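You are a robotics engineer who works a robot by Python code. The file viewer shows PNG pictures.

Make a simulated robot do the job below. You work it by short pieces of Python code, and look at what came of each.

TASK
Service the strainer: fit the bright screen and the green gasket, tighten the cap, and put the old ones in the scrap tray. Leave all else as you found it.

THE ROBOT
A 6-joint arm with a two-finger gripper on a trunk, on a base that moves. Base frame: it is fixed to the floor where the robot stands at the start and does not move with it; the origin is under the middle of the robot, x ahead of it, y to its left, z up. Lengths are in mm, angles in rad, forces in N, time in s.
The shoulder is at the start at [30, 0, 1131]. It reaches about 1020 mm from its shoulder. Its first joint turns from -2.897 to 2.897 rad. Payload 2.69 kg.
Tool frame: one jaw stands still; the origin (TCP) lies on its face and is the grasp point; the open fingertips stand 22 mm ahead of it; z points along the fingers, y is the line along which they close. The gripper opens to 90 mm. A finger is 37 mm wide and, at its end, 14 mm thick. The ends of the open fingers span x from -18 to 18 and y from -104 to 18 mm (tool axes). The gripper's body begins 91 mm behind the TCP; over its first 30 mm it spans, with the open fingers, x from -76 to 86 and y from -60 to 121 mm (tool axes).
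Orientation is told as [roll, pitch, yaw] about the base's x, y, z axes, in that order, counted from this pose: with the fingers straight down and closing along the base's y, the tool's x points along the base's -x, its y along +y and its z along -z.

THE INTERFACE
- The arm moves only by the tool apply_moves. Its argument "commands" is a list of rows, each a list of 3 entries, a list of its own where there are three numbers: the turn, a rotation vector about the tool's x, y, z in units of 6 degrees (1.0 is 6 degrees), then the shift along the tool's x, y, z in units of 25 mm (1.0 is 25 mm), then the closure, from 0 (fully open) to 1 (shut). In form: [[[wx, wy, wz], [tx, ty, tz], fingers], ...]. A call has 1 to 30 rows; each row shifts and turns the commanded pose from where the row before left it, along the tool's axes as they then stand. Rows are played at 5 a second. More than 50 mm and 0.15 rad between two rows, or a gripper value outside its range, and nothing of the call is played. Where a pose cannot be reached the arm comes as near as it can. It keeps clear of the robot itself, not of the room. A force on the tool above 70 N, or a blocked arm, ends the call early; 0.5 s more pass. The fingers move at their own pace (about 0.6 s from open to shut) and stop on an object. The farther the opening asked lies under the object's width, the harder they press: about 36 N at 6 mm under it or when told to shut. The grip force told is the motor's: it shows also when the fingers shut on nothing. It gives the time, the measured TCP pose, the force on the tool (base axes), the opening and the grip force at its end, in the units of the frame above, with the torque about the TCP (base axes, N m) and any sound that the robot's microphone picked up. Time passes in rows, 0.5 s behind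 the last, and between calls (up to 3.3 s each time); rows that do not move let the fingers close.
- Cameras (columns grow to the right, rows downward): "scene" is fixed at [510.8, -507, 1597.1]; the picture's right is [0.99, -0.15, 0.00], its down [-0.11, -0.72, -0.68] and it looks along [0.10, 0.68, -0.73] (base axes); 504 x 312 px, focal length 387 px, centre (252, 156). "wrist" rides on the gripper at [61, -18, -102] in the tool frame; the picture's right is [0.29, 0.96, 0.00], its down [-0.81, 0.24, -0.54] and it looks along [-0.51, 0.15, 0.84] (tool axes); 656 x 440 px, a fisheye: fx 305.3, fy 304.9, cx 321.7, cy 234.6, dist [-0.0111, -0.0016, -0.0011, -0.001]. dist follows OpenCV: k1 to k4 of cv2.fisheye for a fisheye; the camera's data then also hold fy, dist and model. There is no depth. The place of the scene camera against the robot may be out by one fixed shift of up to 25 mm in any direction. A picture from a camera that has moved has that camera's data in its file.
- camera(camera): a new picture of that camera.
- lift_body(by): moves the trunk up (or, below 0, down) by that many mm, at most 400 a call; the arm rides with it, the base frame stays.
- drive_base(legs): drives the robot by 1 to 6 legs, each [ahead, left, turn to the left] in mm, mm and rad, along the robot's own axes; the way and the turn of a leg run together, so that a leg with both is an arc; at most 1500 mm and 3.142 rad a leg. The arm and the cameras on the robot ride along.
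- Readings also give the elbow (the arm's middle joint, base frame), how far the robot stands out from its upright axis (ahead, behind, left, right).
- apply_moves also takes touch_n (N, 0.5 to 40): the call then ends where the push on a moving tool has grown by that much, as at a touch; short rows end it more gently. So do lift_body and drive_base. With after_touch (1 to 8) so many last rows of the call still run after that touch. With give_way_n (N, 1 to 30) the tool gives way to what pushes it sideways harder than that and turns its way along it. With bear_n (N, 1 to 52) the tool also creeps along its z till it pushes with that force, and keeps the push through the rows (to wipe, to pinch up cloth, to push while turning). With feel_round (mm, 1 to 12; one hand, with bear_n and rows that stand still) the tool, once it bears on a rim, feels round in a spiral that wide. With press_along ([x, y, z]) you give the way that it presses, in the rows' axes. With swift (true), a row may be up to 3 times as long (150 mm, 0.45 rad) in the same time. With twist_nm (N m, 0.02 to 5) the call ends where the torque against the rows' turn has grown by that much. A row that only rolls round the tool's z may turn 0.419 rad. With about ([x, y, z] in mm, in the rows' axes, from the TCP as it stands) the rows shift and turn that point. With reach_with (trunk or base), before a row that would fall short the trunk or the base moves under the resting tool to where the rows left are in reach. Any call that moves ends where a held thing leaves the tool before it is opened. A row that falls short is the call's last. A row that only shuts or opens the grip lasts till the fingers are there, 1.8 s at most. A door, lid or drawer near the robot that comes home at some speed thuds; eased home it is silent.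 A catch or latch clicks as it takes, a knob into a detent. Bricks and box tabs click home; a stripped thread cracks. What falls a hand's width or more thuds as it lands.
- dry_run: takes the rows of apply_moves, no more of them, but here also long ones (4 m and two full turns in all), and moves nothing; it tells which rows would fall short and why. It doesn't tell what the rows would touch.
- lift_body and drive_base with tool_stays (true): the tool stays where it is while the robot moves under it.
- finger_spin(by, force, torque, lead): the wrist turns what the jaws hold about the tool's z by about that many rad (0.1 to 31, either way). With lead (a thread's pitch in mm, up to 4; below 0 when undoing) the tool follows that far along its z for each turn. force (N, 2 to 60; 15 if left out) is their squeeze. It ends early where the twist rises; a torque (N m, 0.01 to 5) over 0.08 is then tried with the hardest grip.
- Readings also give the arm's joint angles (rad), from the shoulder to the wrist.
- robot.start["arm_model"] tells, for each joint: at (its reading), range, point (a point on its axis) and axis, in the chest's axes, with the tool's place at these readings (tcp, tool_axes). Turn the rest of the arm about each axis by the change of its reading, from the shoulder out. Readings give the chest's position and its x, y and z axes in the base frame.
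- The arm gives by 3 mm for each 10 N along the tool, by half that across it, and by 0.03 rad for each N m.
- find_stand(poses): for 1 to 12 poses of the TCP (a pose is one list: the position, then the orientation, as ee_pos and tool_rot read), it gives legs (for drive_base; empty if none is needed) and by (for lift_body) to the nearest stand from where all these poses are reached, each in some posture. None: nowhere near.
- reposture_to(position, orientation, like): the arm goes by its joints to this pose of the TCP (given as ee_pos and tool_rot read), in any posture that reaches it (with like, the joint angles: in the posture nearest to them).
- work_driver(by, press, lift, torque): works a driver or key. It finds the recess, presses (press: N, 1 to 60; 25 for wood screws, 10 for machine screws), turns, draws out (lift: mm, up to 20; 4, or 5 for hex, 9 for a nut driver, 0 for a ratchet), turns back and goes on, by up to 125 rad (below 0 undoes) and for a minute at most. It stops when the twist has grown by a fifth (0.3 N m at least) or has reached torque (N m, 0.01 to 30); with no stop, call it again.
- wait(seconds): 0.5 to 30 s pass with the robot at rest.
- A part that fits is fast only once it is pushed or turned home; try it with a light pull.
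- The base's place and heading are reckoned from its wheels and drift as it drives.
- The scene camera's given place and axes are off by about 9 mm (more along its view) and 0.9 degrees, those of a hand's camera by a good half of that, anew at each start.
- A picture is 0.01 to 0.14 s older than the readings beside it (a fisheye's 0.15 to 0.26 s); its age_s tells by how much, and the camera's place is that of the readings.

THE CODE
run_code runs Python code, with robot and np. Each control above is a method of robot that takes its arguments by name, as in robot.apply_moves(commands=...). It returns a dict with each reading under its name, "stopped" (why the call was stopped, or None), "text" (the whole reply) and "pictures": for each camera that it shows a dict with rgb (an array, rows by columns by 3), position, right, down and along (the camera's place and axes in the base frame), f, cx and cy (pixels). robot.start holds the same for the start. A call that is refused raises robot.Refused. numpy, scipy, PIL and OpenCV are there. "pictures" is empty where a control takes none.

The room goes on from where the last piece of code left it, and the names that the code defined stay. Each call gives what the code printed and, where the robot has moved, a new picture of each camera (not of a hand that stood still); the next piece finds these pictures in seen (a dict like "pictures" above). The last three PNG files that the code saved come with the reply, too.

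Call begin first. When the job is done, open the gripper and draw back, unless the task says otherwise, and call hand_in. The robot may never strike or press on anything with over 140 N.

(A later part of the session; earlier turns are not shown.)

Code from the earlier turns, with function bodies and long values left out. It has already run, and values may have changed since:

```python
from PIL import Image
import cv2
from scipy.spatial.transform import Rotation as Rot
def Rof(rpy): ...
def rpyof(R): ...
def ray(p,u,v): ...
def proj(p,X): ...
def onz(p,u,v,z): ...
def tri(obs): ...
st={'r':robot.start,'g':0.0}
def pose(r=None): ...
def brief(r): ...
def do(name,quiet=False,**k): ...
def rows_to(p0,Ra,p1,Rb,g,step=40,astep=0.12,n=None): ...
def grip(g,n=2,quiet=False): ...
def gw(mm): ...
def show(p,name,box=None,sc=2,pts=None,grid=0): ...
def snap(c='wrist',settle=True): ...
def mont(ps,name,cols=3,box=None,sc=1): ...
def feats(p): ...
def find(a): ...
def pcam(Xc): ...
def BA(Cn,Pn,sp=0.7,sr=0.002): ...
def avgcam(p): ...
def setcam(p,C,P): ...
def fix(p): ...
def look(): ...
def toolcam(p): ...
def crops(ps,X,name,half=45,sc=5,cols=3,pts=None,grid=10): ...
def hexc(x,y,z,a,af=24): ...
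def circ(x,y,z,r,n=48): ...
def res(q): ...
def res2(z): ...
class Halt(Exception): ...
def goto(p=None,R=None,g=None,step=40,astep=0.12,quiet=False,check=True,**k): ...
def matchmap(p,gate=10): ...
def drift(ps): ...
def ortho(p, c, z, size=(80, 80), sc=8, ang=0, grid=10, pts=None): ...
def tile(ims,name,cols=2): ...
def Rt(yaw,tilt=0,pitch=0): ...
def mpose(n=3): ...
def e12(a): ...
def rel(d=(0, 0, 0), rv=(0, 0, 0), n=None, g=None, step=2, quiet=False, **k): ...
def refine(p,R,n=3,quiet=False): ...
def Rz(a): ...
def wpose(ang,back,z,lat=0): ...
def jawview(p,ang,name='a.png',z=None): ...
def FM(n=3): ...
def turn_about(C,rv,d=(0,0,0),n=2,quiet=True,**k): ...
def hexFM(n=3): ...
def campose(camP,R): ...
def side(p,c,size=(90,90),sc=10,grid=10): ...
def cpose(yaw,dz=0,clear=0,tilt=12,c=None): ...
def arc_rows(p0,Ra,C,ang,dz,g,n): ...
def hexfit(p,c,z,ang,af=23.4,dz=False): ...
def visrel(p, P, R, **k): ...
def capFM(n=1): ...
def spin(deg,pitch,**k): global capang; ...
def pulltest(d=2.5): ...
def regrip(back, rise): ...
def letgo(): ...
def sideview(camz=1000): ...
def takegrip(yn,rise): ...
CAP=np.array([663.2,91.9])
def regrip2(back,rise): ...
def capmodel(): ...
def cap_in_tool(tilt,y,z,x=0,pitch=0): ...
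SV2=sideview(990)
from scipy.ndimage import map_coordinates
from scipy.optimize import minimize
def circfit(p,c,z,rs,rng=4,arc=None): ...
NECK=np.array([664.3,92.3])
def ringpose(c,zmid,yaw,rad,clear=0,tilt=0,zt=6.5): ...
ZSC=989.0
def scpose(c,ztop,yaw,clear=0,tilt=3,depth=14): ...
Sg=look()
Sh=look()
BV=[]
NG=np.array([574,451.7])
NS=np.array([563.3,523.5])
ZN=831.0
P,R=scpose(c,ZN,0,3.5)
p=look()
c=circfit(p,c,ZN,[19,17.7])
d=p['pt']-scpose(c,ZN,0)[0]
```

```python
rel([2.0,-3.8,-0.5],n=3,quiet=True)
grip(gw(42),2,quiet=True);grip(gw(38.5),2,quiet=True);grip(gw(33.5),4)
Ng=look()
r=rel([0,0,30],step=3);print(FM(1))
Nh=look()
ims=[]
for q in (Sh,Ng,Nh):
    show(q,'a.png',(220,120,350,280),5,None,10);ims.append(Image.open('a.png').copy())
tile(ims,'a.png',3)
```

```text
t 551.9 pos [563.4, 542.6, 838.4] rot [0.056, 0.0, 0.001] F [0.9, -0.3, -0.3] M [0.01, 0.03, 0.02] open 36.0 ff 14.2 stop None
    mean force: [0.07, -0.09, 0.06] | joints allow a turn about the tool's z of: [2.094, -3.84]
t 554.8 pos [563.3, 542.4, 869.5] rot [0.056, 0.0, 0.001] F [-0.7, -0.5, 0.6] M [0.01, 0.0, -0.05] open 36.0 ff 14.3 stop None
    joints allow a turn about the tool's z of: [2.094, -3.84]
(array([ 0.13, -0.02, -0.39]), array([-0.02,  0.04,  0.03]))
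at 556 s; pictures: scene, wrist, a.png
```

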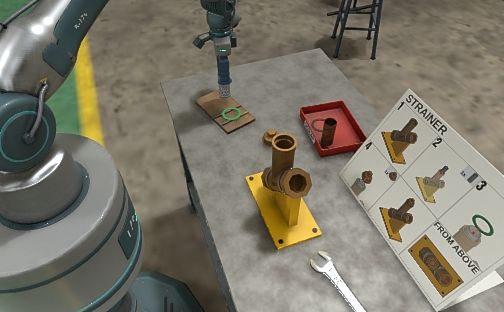

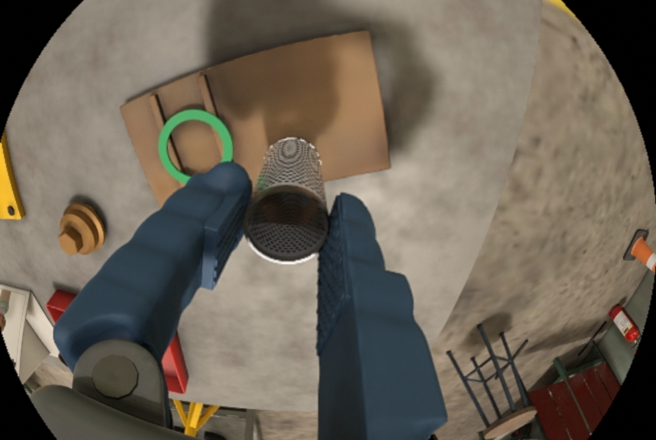

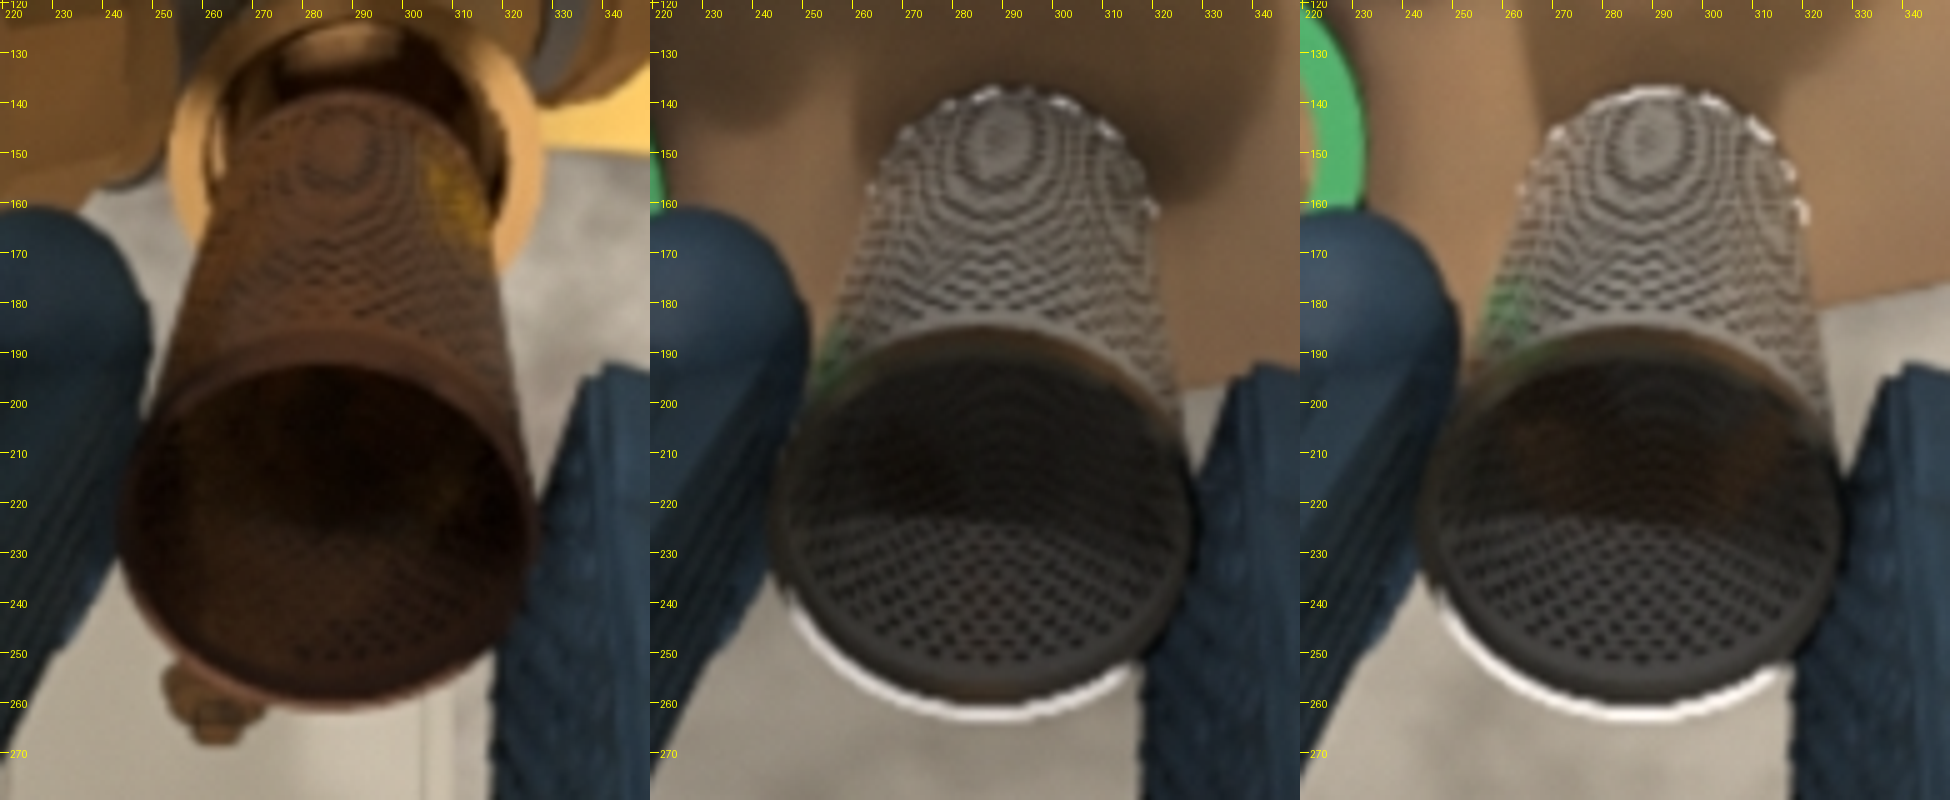

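```python
rel([0,0,230],step=35,quiet=True)
RI=Rt(0,2.5)
goto([662.8,110.3,1100],RI,step=35,quiet=True)
goto([662.8,110.3,1076],RI,step=10,quiet=True)
ZR=974.0
def scr_check(name='a.png'):
    p=look();zt_=p['pt'][2]-7.3
    cn=circfit(p,NECK,ZR,[27.7,22.3],rng=3,arc=(np.radians(70),np.radians(290)))
    ct=circfit(p,p['pt'][:2]+[0,-18.4],zt_,[19],rng=2,arc=(np.radians(-80),np.radians(80)))
    cb=circfit(p,p['pt'][:2]+[0,-18],zt_-81.5,[19],rng=3,arc=(np.radians(110),np.radians(250)))
    print('neck',cn,'top',ct-cn,'foot',cb-cn,'foot over rim',zt_-81.5-ZR)
    pts=np.vstack([circ(*cn,ZR,27.7),circ(*cn,ZR,22.3),circ(*ct,zt_,19),circ(*cb,zt_-81.5,19)])
    show(p,name,(225,100,350,275),6,proj(p,pts))
    return cn,ct,cb
cn,ct,cb=scr_check()
show(snap('scene',False),'b.png',(250,90,320,170),10)
```

```text
neck [663.406  91.747] top [-1.471  1.123] foot [-0.389 -0.039] foot over rim 12.463754236785235
at 563 s; pictures: scene, wrist, a.png, b.png
```

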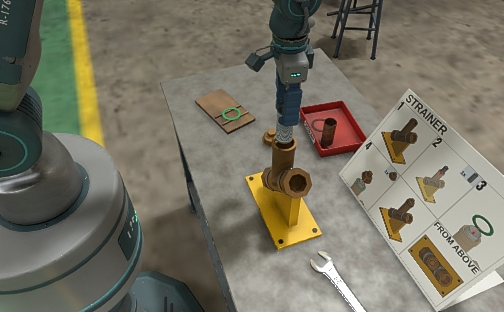

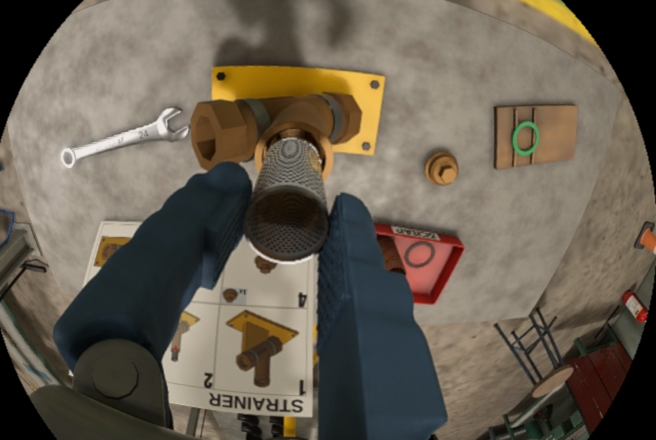

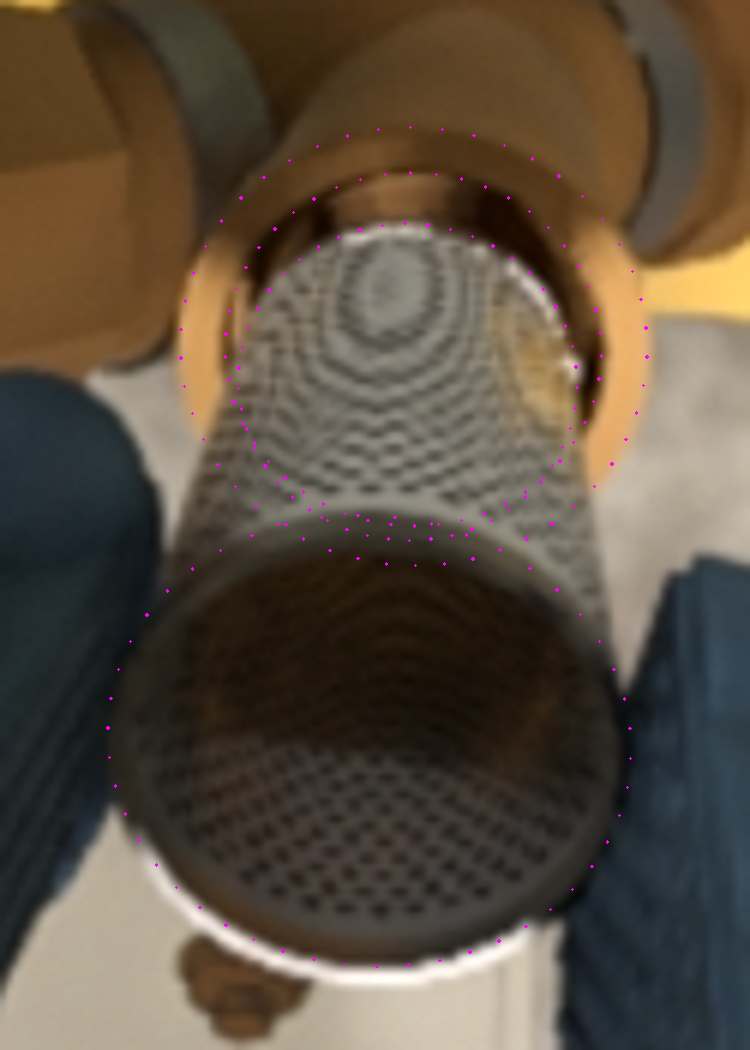

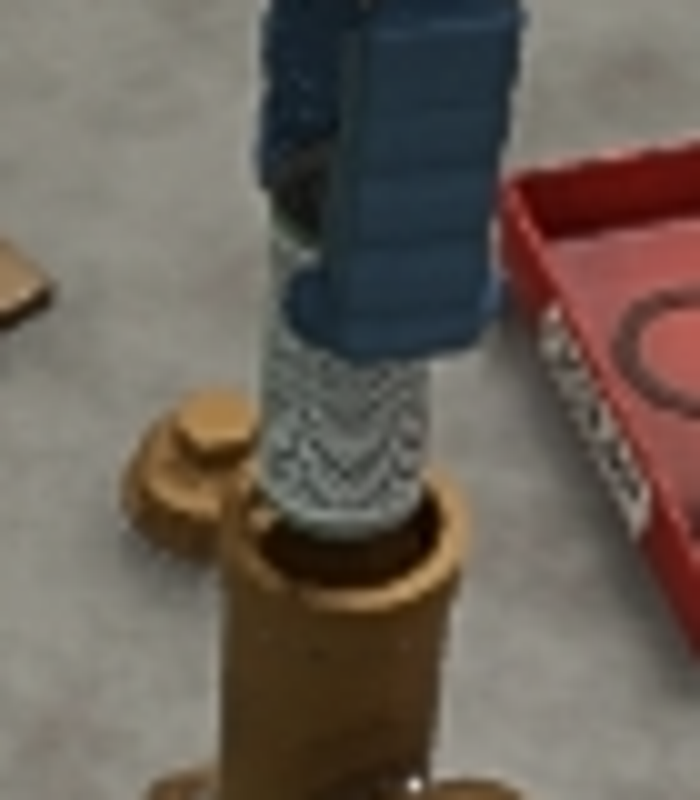

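```python
turn_about(np.r_[cb,ZR+12],[np.radians(0.6),0,0],d=[0.3,0,0])
r=rel([0,0,-45],step=2,touch_n=3);print(FM(1))
cn,ct,cb=scr_check()
```

```text
t 568.7 pos [663.6, 110.9, 1029.6] rot [0.05, 0.005, 0.001] F [-0.6, -0.9, -0.1] M [-0.08, -0.03, -0.01] open 36.0 ff 14.3 stop None
    joints allow a turn about the tool's z of: [2.793, -3.142]
(array([ 0.54, -0.81, -0.3 ]), array([-0.07, -0.06,  0.01]))
neck [662.918  92.947] top [-1.106  0.835] foot [0.077 4.508] foot over rim -33.10999531969583
at 570 s; pictures: scene, wrist, a.png
```

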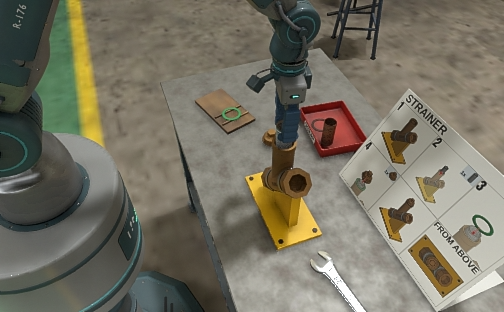

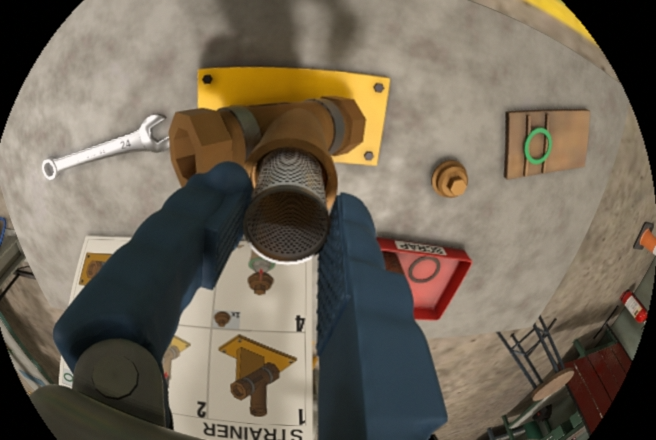

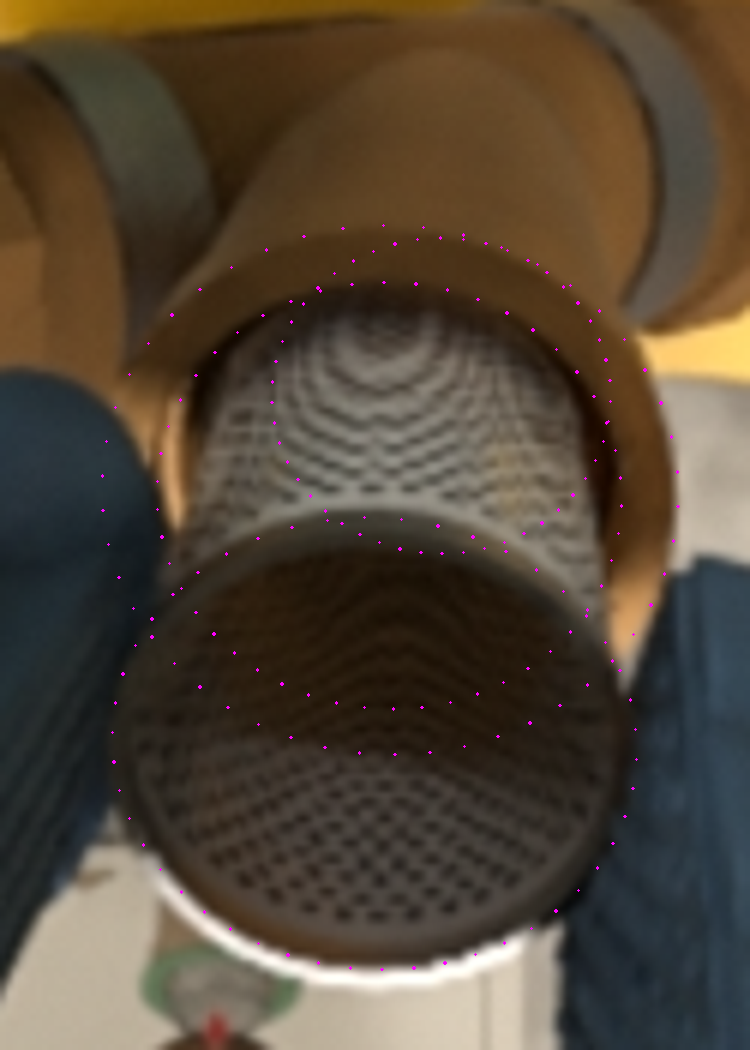

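```python
rel([0.3,-0.5,0],n=1,quiet=True)
r=rel([0,0,-38],step=1.5,touch_n=3);print(FM(1))
p=look();print(p['pt'],'old grip at',Sg['pt'])
if p['pt'][2]<999:
    rel([0,0,0.3],n=3,g=gw(45),quiet=True)
    rel([0,3,1],n=2,quiet=True)
    rel([0,0,40],step=6,quiet=True)
    q=look()
    SV3=sideview(990)
    tile([side(SV2,np.r_[CAP,980],sc=8),side(SV3,np.r_[CAP,980],sc=8)],'a.png')
    tile([ortho(q,NECK,z,(80,80),8,0) for z in (ZR,ZSC)],'b.png')
```

```text
t 575.6 pos [663.9, 109.3, 997.2] rot [0.05, 0.004, 0.002] F [0.5, 0.7, 0.8] M [0.03, -0.05, 0.01] open 36.0 ff 13.9 stop stopped in row 24: the force on the tool changed by as much as was asked; the commanded pose now lies on the row's line, as far along as the tool got
    joints allow a turn about the tool's z of: [2.793, -3.142] | stopped in row 24: the force on the tool changed by as much as was asked; the commanded pose now lies on the row's line, as far along as the tool got
(array([0.33, 0.37, 0.85]), array([ 0.02, -0.02,  0.02]))
[663.987 109.467 996.874] old grip at [662.306 110.977 997.481]
at 589 s; pictures: scene, wrist, a.png, b.png
```

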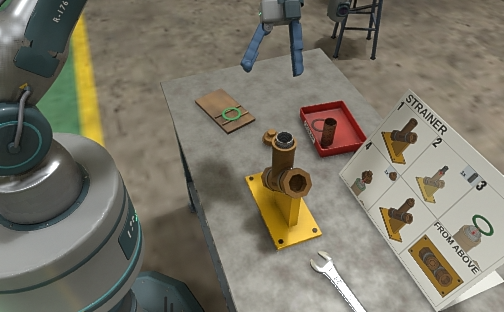

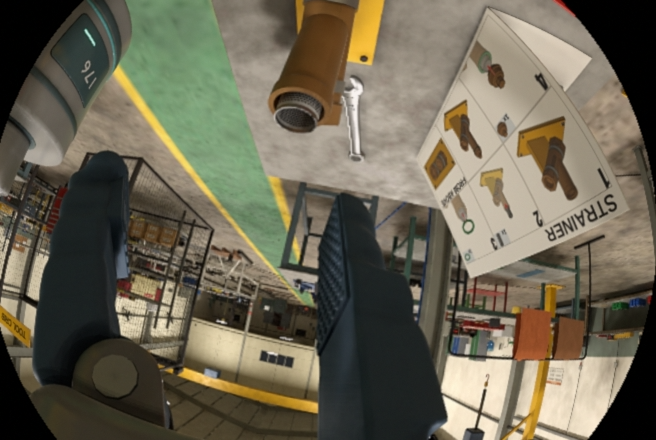

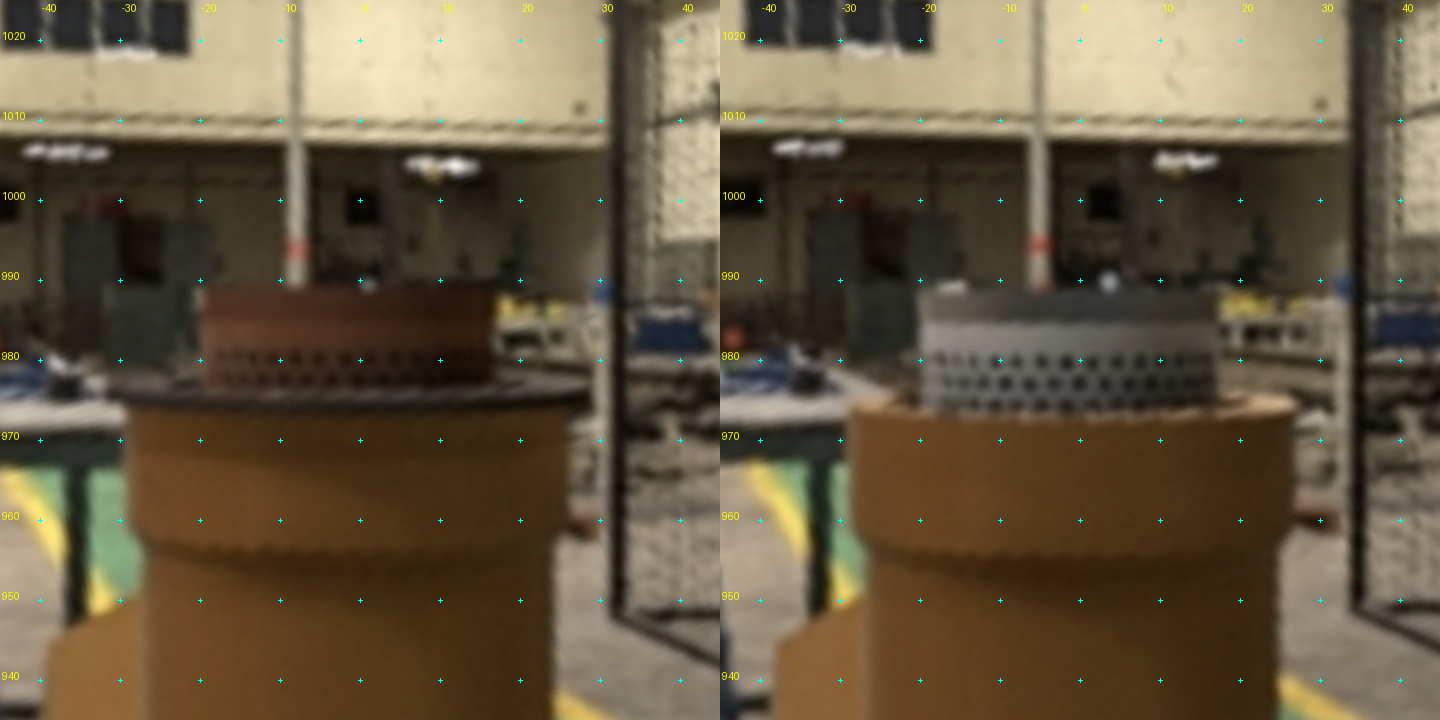

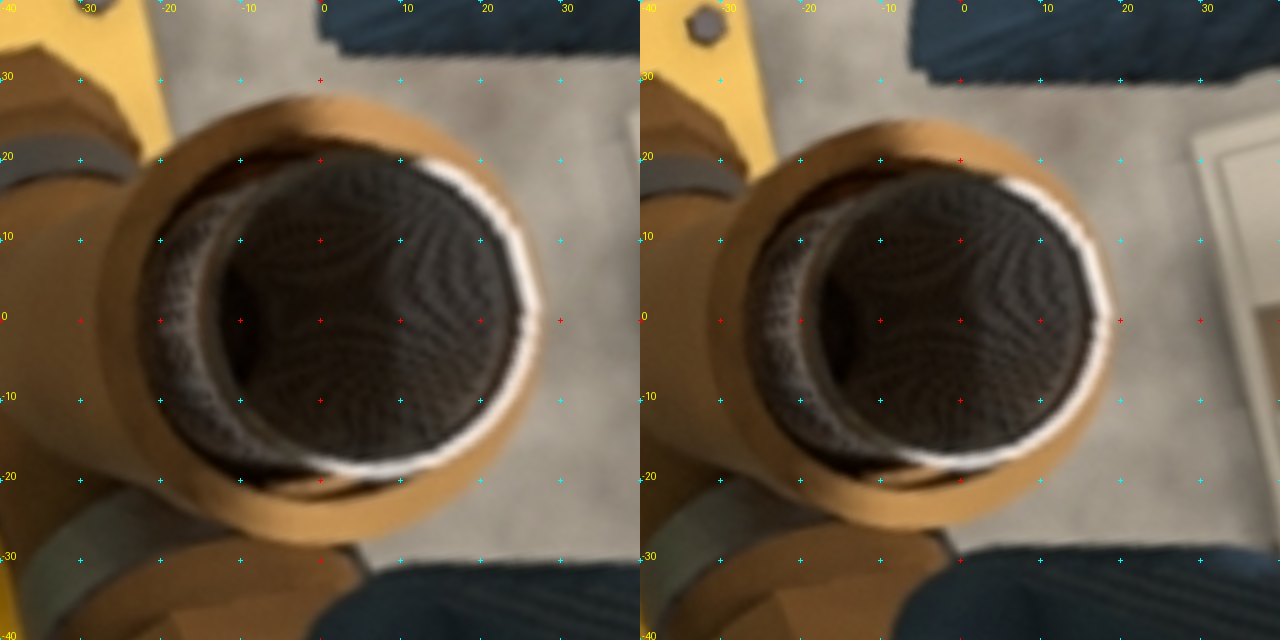

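```python
NG=np.array([575.2,450.3]);ZNG=759.5;yg=np.radians(28.5)
goto([620,330,1090],Rt(0),g=gw(67),astep=0.14,quiet=True)
P,R=ringpose(NG,ZNG-1.2+60,yg,30.2,3,6,14.3);goto(P,R,quiet=True)
P,R=ringpose(NG,ZNG-1.2+18,yg,30.2,3,6,14.3);goto(P,R,step=10,quiet=True)
p=look();c=circfit(p,NG,ZNG,[30.2,22.7]);print(c)
ortho(p,c,ZNG,(100,100),7,yg,pts=np.vstack([circ(*c,ZNG,30.2),circ(*c,ZNG,22.7)])).save('a.png')
P,R=ringpose(c,ZNG-1.2+5,yg,30.2,3,6,14.3);r=visrel(p,P,R,step=3,touch_n=3)
r=rel([0,0,-9],step=1,touch_n=2.5)
p=look();c=circfit(p,c,ZNG,[30.2,22.7]);d=p['pt']-ringpose(c,ZNG-1.2,yg,30.2,0,6,14.3)[0];print(c,Rz(yg).T@d,'board z',p['pt'][2]-21.9)
ortho(p,c,ZNG,(100,100),7,yg,pts=np.vstack([circ(*c,ZNG,30.2),circ(*c,ZNG,22.7)])).save('b.png')
```

```text
[575.222 451.   ]
t 597.4 pos [559.2, 479.3, 779.7] rot [0.103, 0.0, 0.502] F [0.4, -0.2, 1.1] M [0.0, 0.01, 0.0] open 66.9 ff 0.1 stop None
    joints allow a turn about the tool's z of: [2.793, -3.142]
t 599.5 pos [560.8, 478.4, 773.7] rot [0.103, 0.0, 0.502] F [0.9, 0.3, -0.5] M [0.03, 0.0, 0.0] open 66.9 ff 0.0 stop stopped in row 8: the force on the tool changed by as much as was asked; the commanded pose now lies on the row's line, as far along as the tool got
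    joints allow a turn about the tool's z of: [2.793, -3.142] | stopped in row 8: the force on the tool changed by as much as was asked; the commanded pose now lies on the row's line, as far along as the tool got
[575.271 451.345] [-0.452  2.608  1.718] board z 752.3396714755928
at 600 s; pictures: scene, wrist, a.png, b.png
```

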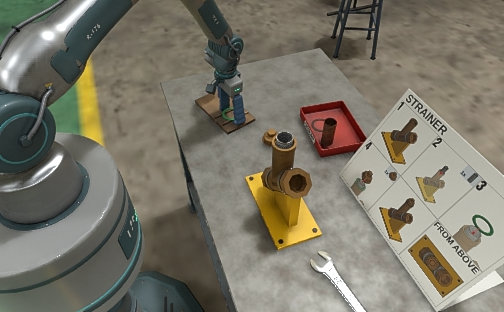

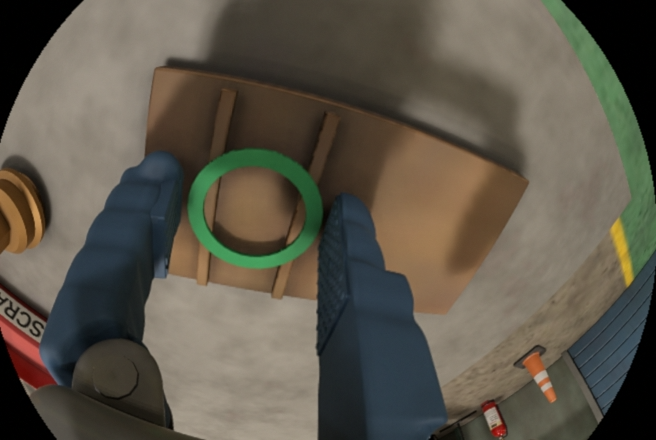

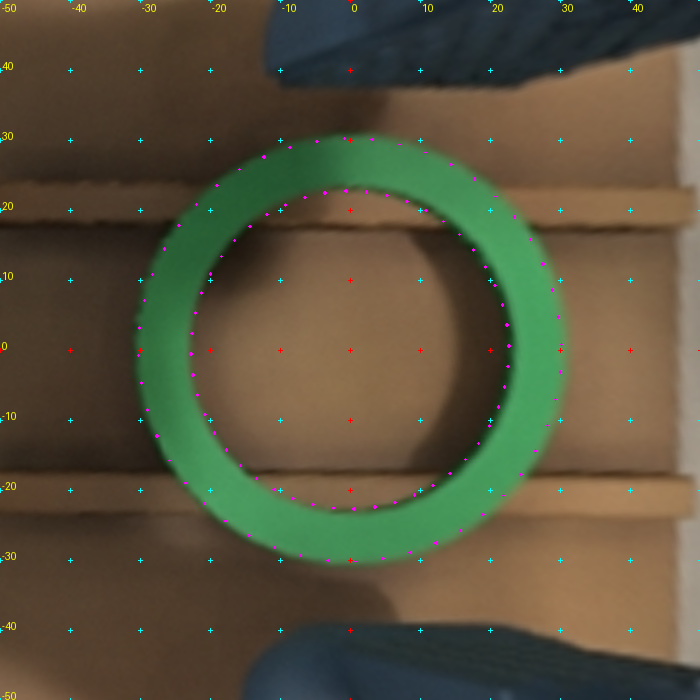

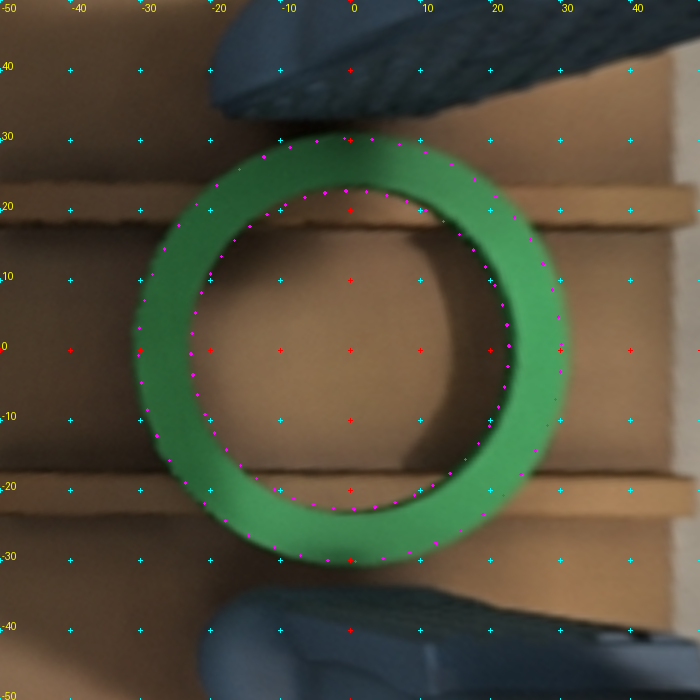

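```python
ZNG=762.3
c=circfit(p,c,ZNG,[30.2,22.7]);d=p['pt']-ringpose(c,ZNG-1.2,yg,30.2,0,6,14.3)[0];print(c,Rz(yg).T@d)
g1,g2=e12(yg)
rel([-d[0],-d[1],0.6]+0.3*g2,n=3,quiet=True)
grip(gw(63),2,quiet=True);grip(gw(57),4)
Gg=look()
r=rel([0,0,25],step=3)
Gh=look()
ims=[]
for q in (Gg,Gh):
    show(q,'a.png',(170,130,360,290),5,None,10);ims.append(Image.open('a.png').copy())
tile(ims,'a.png',2)
```

```text
[574.112 450.747] [ 0.852  2.581 -1.082]
t 602.7 pos [560.1, 475.9, 774.8] rot [0.103, -0.002, 0.502] F [0.6, 0.9, 1.7] M [-0.1, -0.04, 0.02] open 57.7 ff 2.1 stop None
    mean force: [-0.31, 0.08, 1.52] | joints allow a turn about the tool's z of: [2.793, -3.142]
t 605.3 pos [559.9, 475.3, 798.7] rot [0.107, -0.004, 0.502] F [-0.8, 0.0, -0.2] M [-0.02, -0.02, -0.03] open 57.7 ff 2.2 stop None
    joints allow a turn about the tool's z of: [2.793, -3.142]
at 606 s; pictures: scene, wrist, a.png
```

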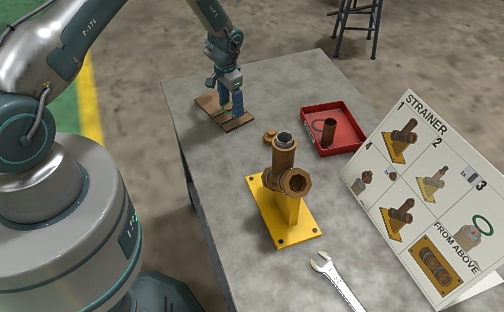

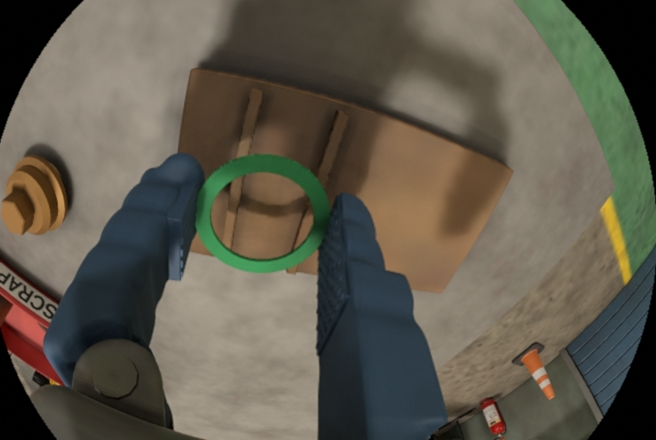

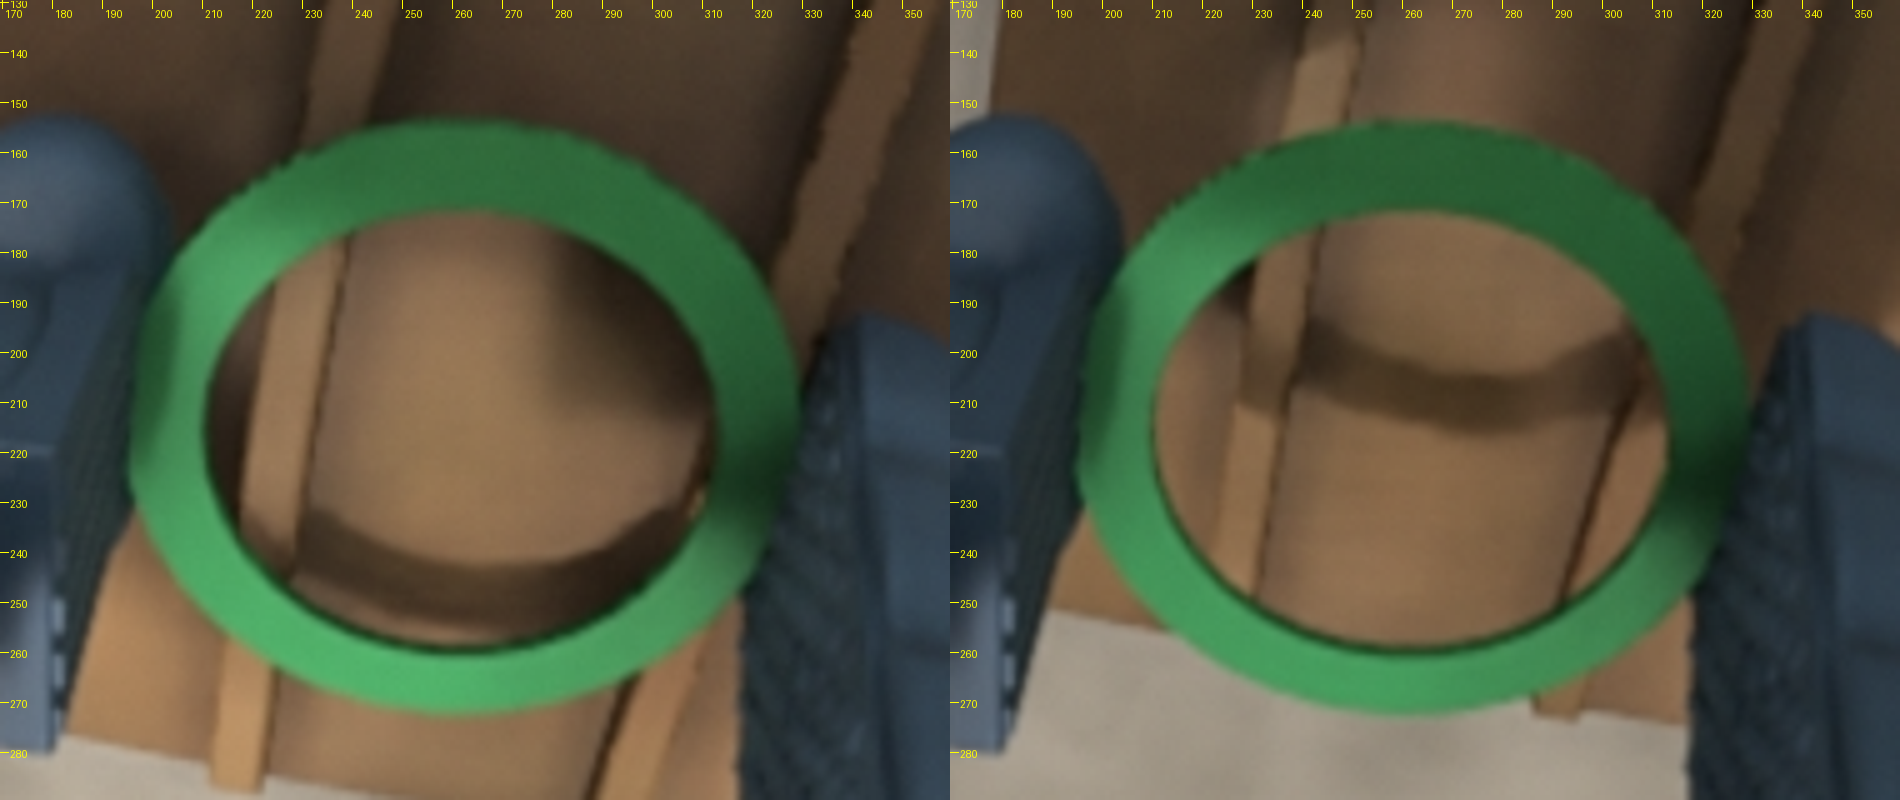

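```python
rel([0,0,-21],step=4,quiet=True)
grip(gw(53.8),4)
rel([0,0,30],step=5,quiet=True)
Gh=look()
def ringfit3(p,X0,n0,rs=(30.2,22.7)):
    g=cv2.GaussianBlur(p['rgb'].astype(np.float32),(0,0),0.7);gg=g[...,1]-(g[...,0]+g[...,2])/2
    t=np.arange(90)*2*np.pi/90;N0=np.stack([np.cos(t),np.sin(t),0*t],1)
    def score(q):
        N=N0@Rot.from_rotvec([q[3]/30,q[4]/30,0]).as_matrix().T;tot=0
        for r_,sg in zip(rs,(1,-1)):
            A=q[:3]+r_*N;a=proj(p,A+0.6*N);b=proj(p,A-0.6*N)
            tot+=np.sqrt(np.maximum(sg*(map_coordinates(gg,[b[:,1],b[:,0]],order=1)-map_coordinates(gg,[a[:,1],a[:,0]],order=1)),0)+1).sum()
        return -tot
    q=np.r_[X0,n0]
    for k in range(3):q=minimize(score,q,method='Nelder-Mead',options=dict(xatol=0.01,fatol=1e-3,initial_simplex=np.vstack([q,q+0.8*np.eye(5)]))).x
    return q[:3],np.degrees(q[3:]/30)
for q in (p,Gg,Gh):
    X0=q['pt']+q['Rt']@np.array([0,-30 if q is not p else -32.5,9.]);X,tl=ringfit3(q,X0,[0,0]);print(X,tl,q['Rt'].T@(X-q['pt']))
Gt=Gh['Rt'].T@(X-Gh['pt'])
rel([0,0,230],step=30,quiet=True)
RGk=Rt(0,6)
goto(np.r_[NECK,1025]-RGk@Gt,RGk,step=25,astep=0.08,quiet=True)
goto(np.r_[NECK,1000]-RGk@Gt,RGk,step=8,quiet=True)
def gk_check(name='a.png'):
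    p=look();X,tl=ringfit3(p,p['pt']+p['Rt']@Gt,[0,0]);Xn=p['pt']+p['Rt']@Gt
    cn=circfit(p,NECK,ZR,[27.7,22.3],rng=3,arc=(np.radians(110),np.radians(250)))
    cs=circfit(p,NECK,ZSC,[19,17.7],rng=3)
    print('ring',X,Xn,tl,'neck',cn,'screen',cs)
    show(p,name,(180,120,350,290),6,proj(p,np.vstack([circ(*cn,ZR,27.7),circ(*cs,ZSC,19),circ(*X,30.2)])))
    return p,X,cn,cs
p,X,cn,cs=gk_check()
```

```text
t 608.6 pos [562.1, 476.4, 777.9] rot [0.105, -0.004, 0.502] F [-0.9, -0.6, -0.6] M [0.0, 0.03, -0.01] open 56.7 ff 18.9 stop None
    mean force: [-0.07, 0.15, 0.02] | joints allow a turn about the tool's z of: [2.793, -3.142]
[573.961 450.679 762.148] [ 0.267 -0.482] [  1.242 -32.343   8.813]
[573.488 452.398 762.827] [-1.903 -2.545] [ -0.302 -28.376   8.924]
[573.655 452.189 795.112] [-2.475 -3.115] [ -0.279 -27.945   8.859]
ring [ 663.276   91.798 1000.635] [ 663.218   91.862 1000.533] [-3.638 -1.425] neck [663.31   92.586] screen [663.594  92.366]
at 618 s; pictures: scene, wrist, a.png
```

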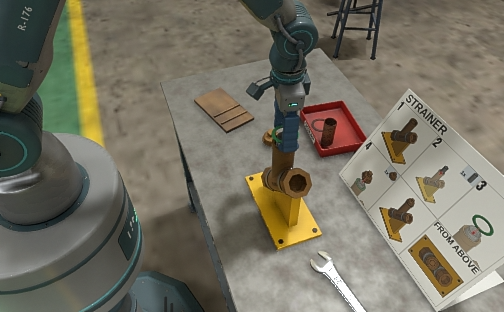

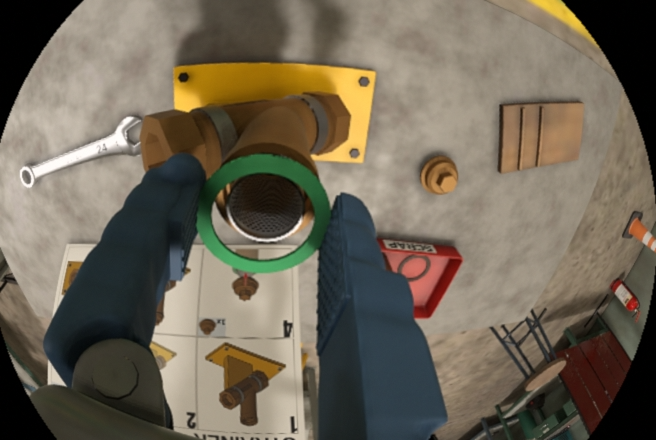

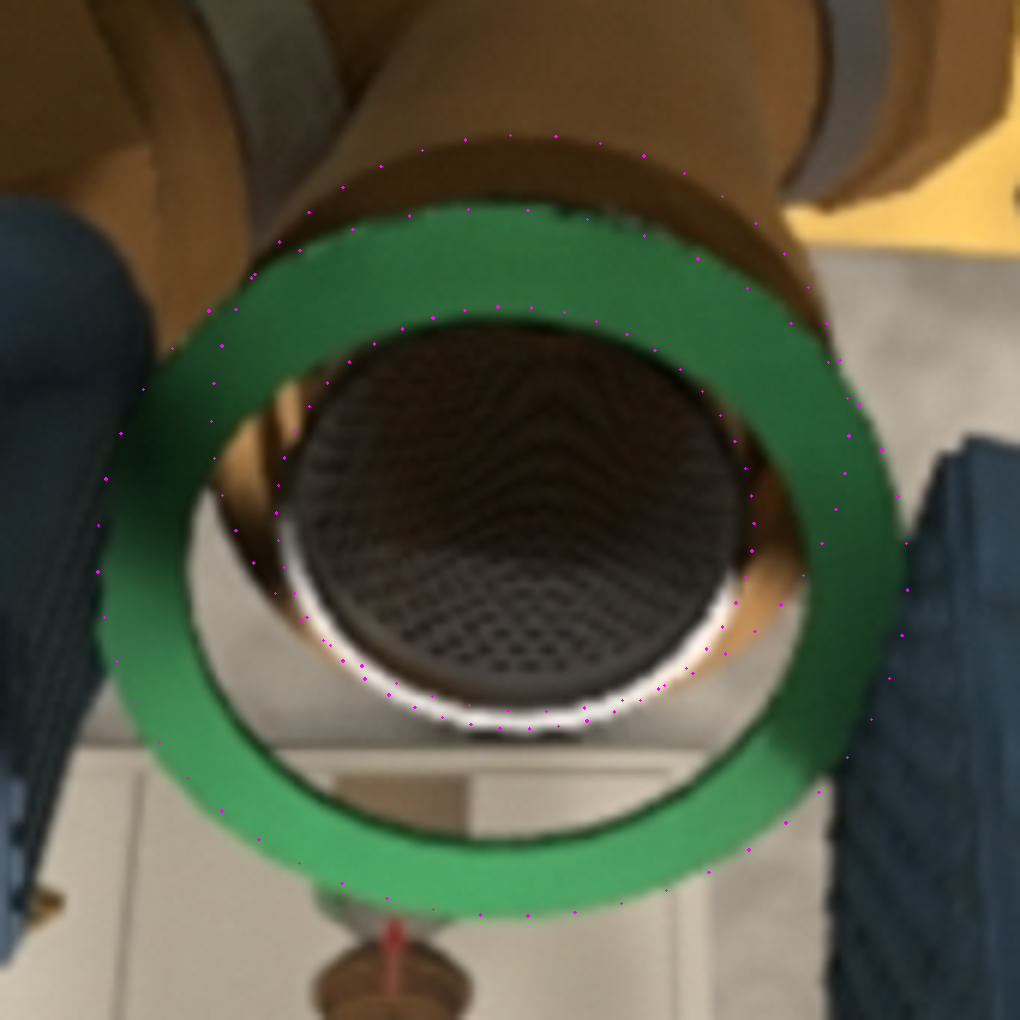

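```python
tgt=(cn+cs)/2
turn_about(X,np.radians([3.4,1.3,0]),d=np.r_[tgt-X[:2],-4],n=4)
p,X,cn,cs=gk_check()
tgt=(cn+cs)/2
r=rel(np.r_[tgt-X[:2],980.5-X[2]],step=1.5,touch_n=2.5)
p,X,cn,cs=gk_check('b.png')
```

```text
ring [664.218  93.042 994.474] [664.134  93.077 994.465] [-0.557 -0.257] neck [662.932  91.982] screen [663.167  92.085]
t 622.0 pos [663.4, 118.6, 996.7] rot [0.161, 0.023, 0.0] F [0.1, 0.0, 0.9] M [0.01, -0.02, 0.0] open 56.7 ff 19.0 stop stopped in row 10: the force on the tool changed by as much as was asked; the commanded pose now lies on the row's line, as far along as the tool got
    joints allow a turn about the tool's z of: [2.967, -2.967] | stopped in row 10: the force on the tool changed by as much as was asked; the commanded pose now lies on the row's line, as far along as the tool got
ring [663.181  92.098 984.24 ] [662.933  92.09  984.336] [-0.466 -0.872] neck [663.367  95.303] screen [664.038  91.962]
at 623 s; pictures: scene, wrist, a.png, b.png
```

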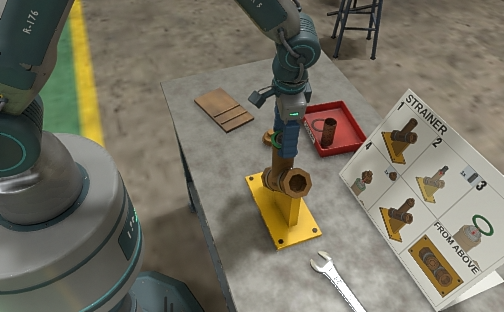

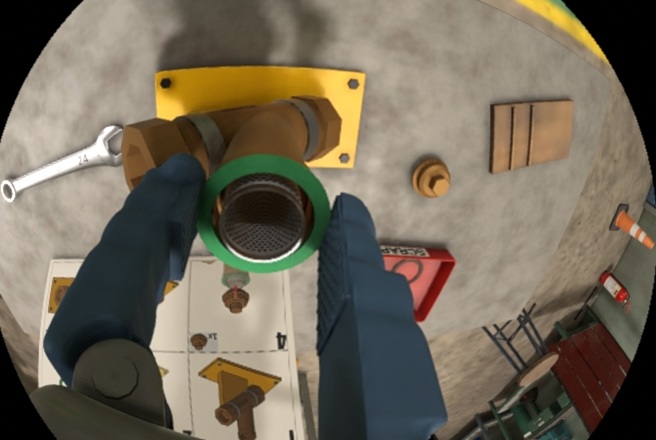

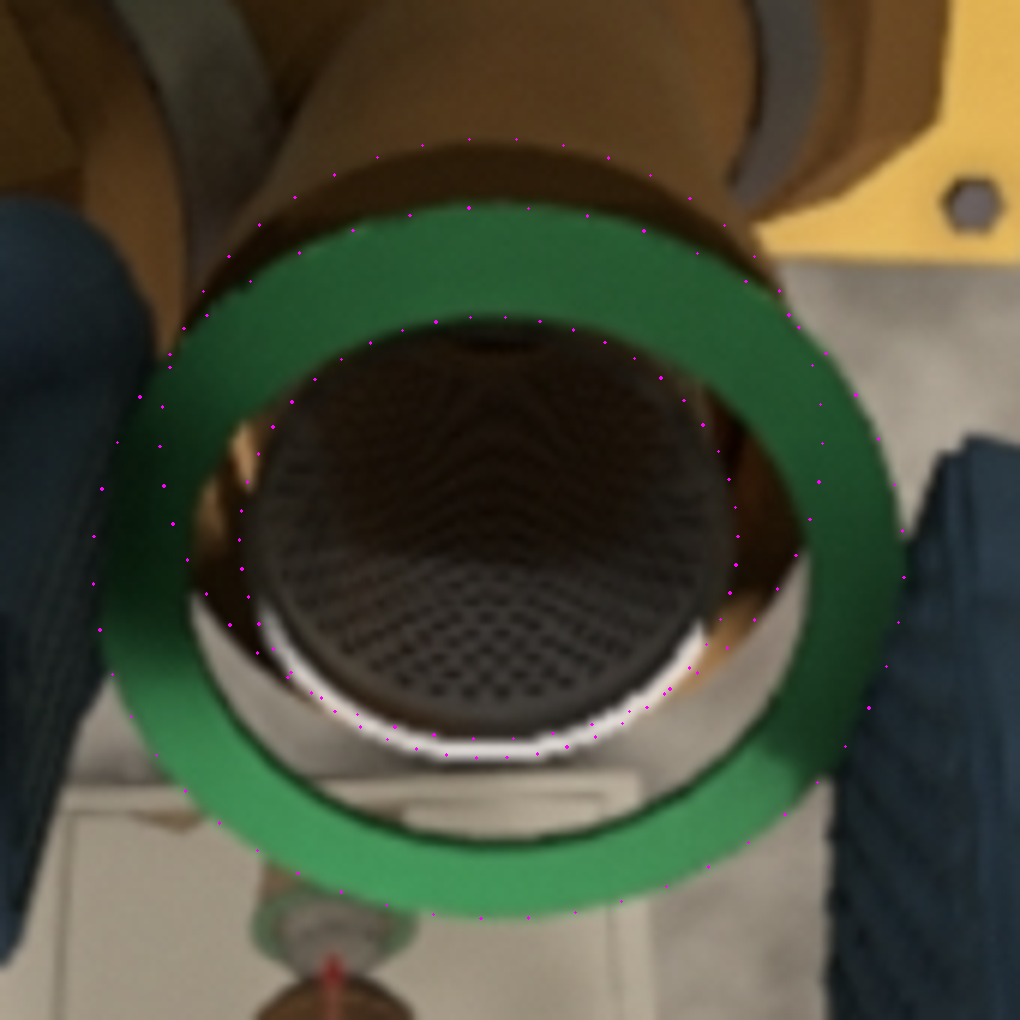

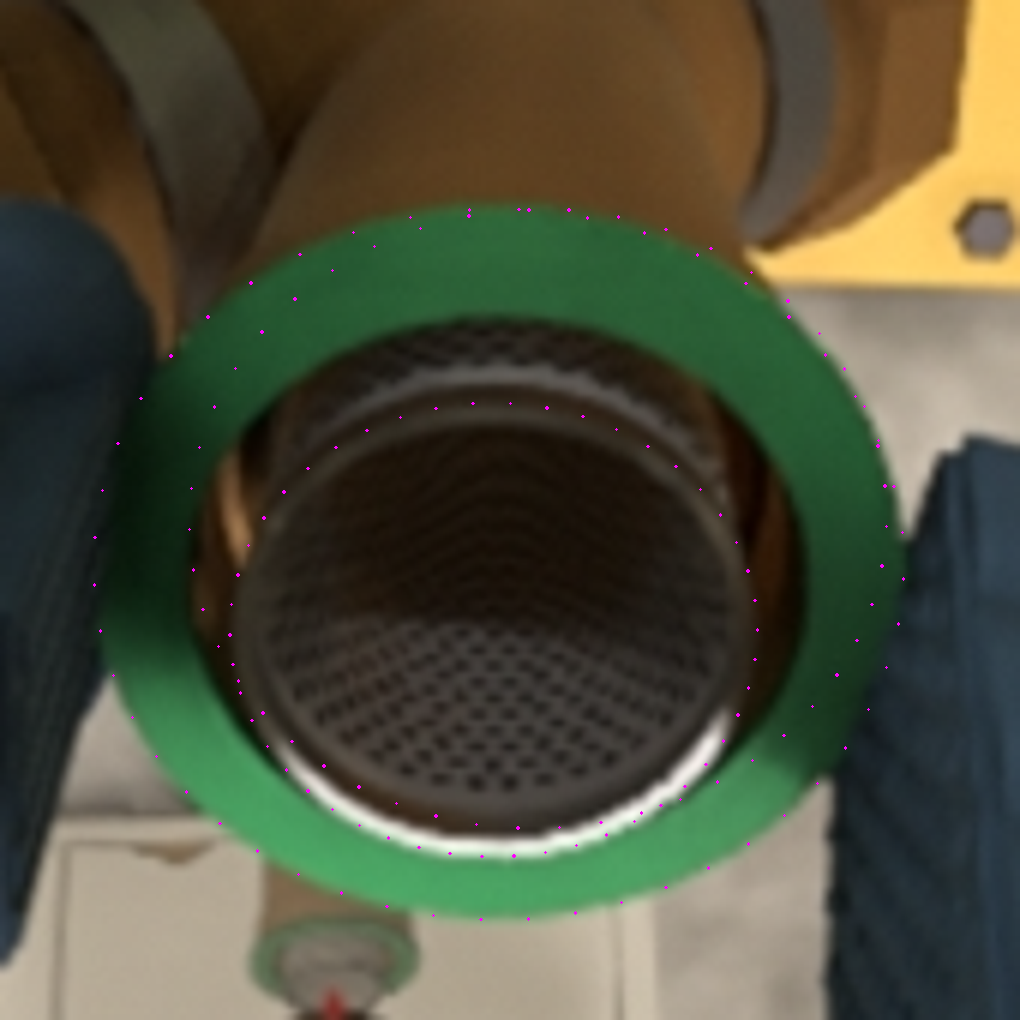

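```python
print(FM(3))
for i in range(4):
    rel([0,0,-0.8],n=1,quiet=True);F,M=FM(3);print(st['r']['ee_pos'],F,M,st['r']['opening'],st['r']['finger_force'])
    if F[2]>3.5:break
p,X,cn,cs=gk_check('b.png')
show(snap('scene',False),'a.png',(250,100,320,170),12)
```

```text
(array([0.023, 0.027, 0.143]), array([ 0.   , -0.007,  0.003]))
[663.1, 118.0, 998.3] [-0.837  0.77   3.467] [-0.187  0.007 -0.043] 56.7 19.1
[663.1, 118.1, 998.1] [-1.017 -0.307  5.523] [-0.35   0.023 -0.057] 56.7 18.6
ring [663.202  92.668 984.842] [662.998  92.666 984.922] [-0.552 -0.743] neck [663.435  95.608] screen [663.981  92.461]
at 628 s; pictures: scene, wrist, b.png, a.png
```

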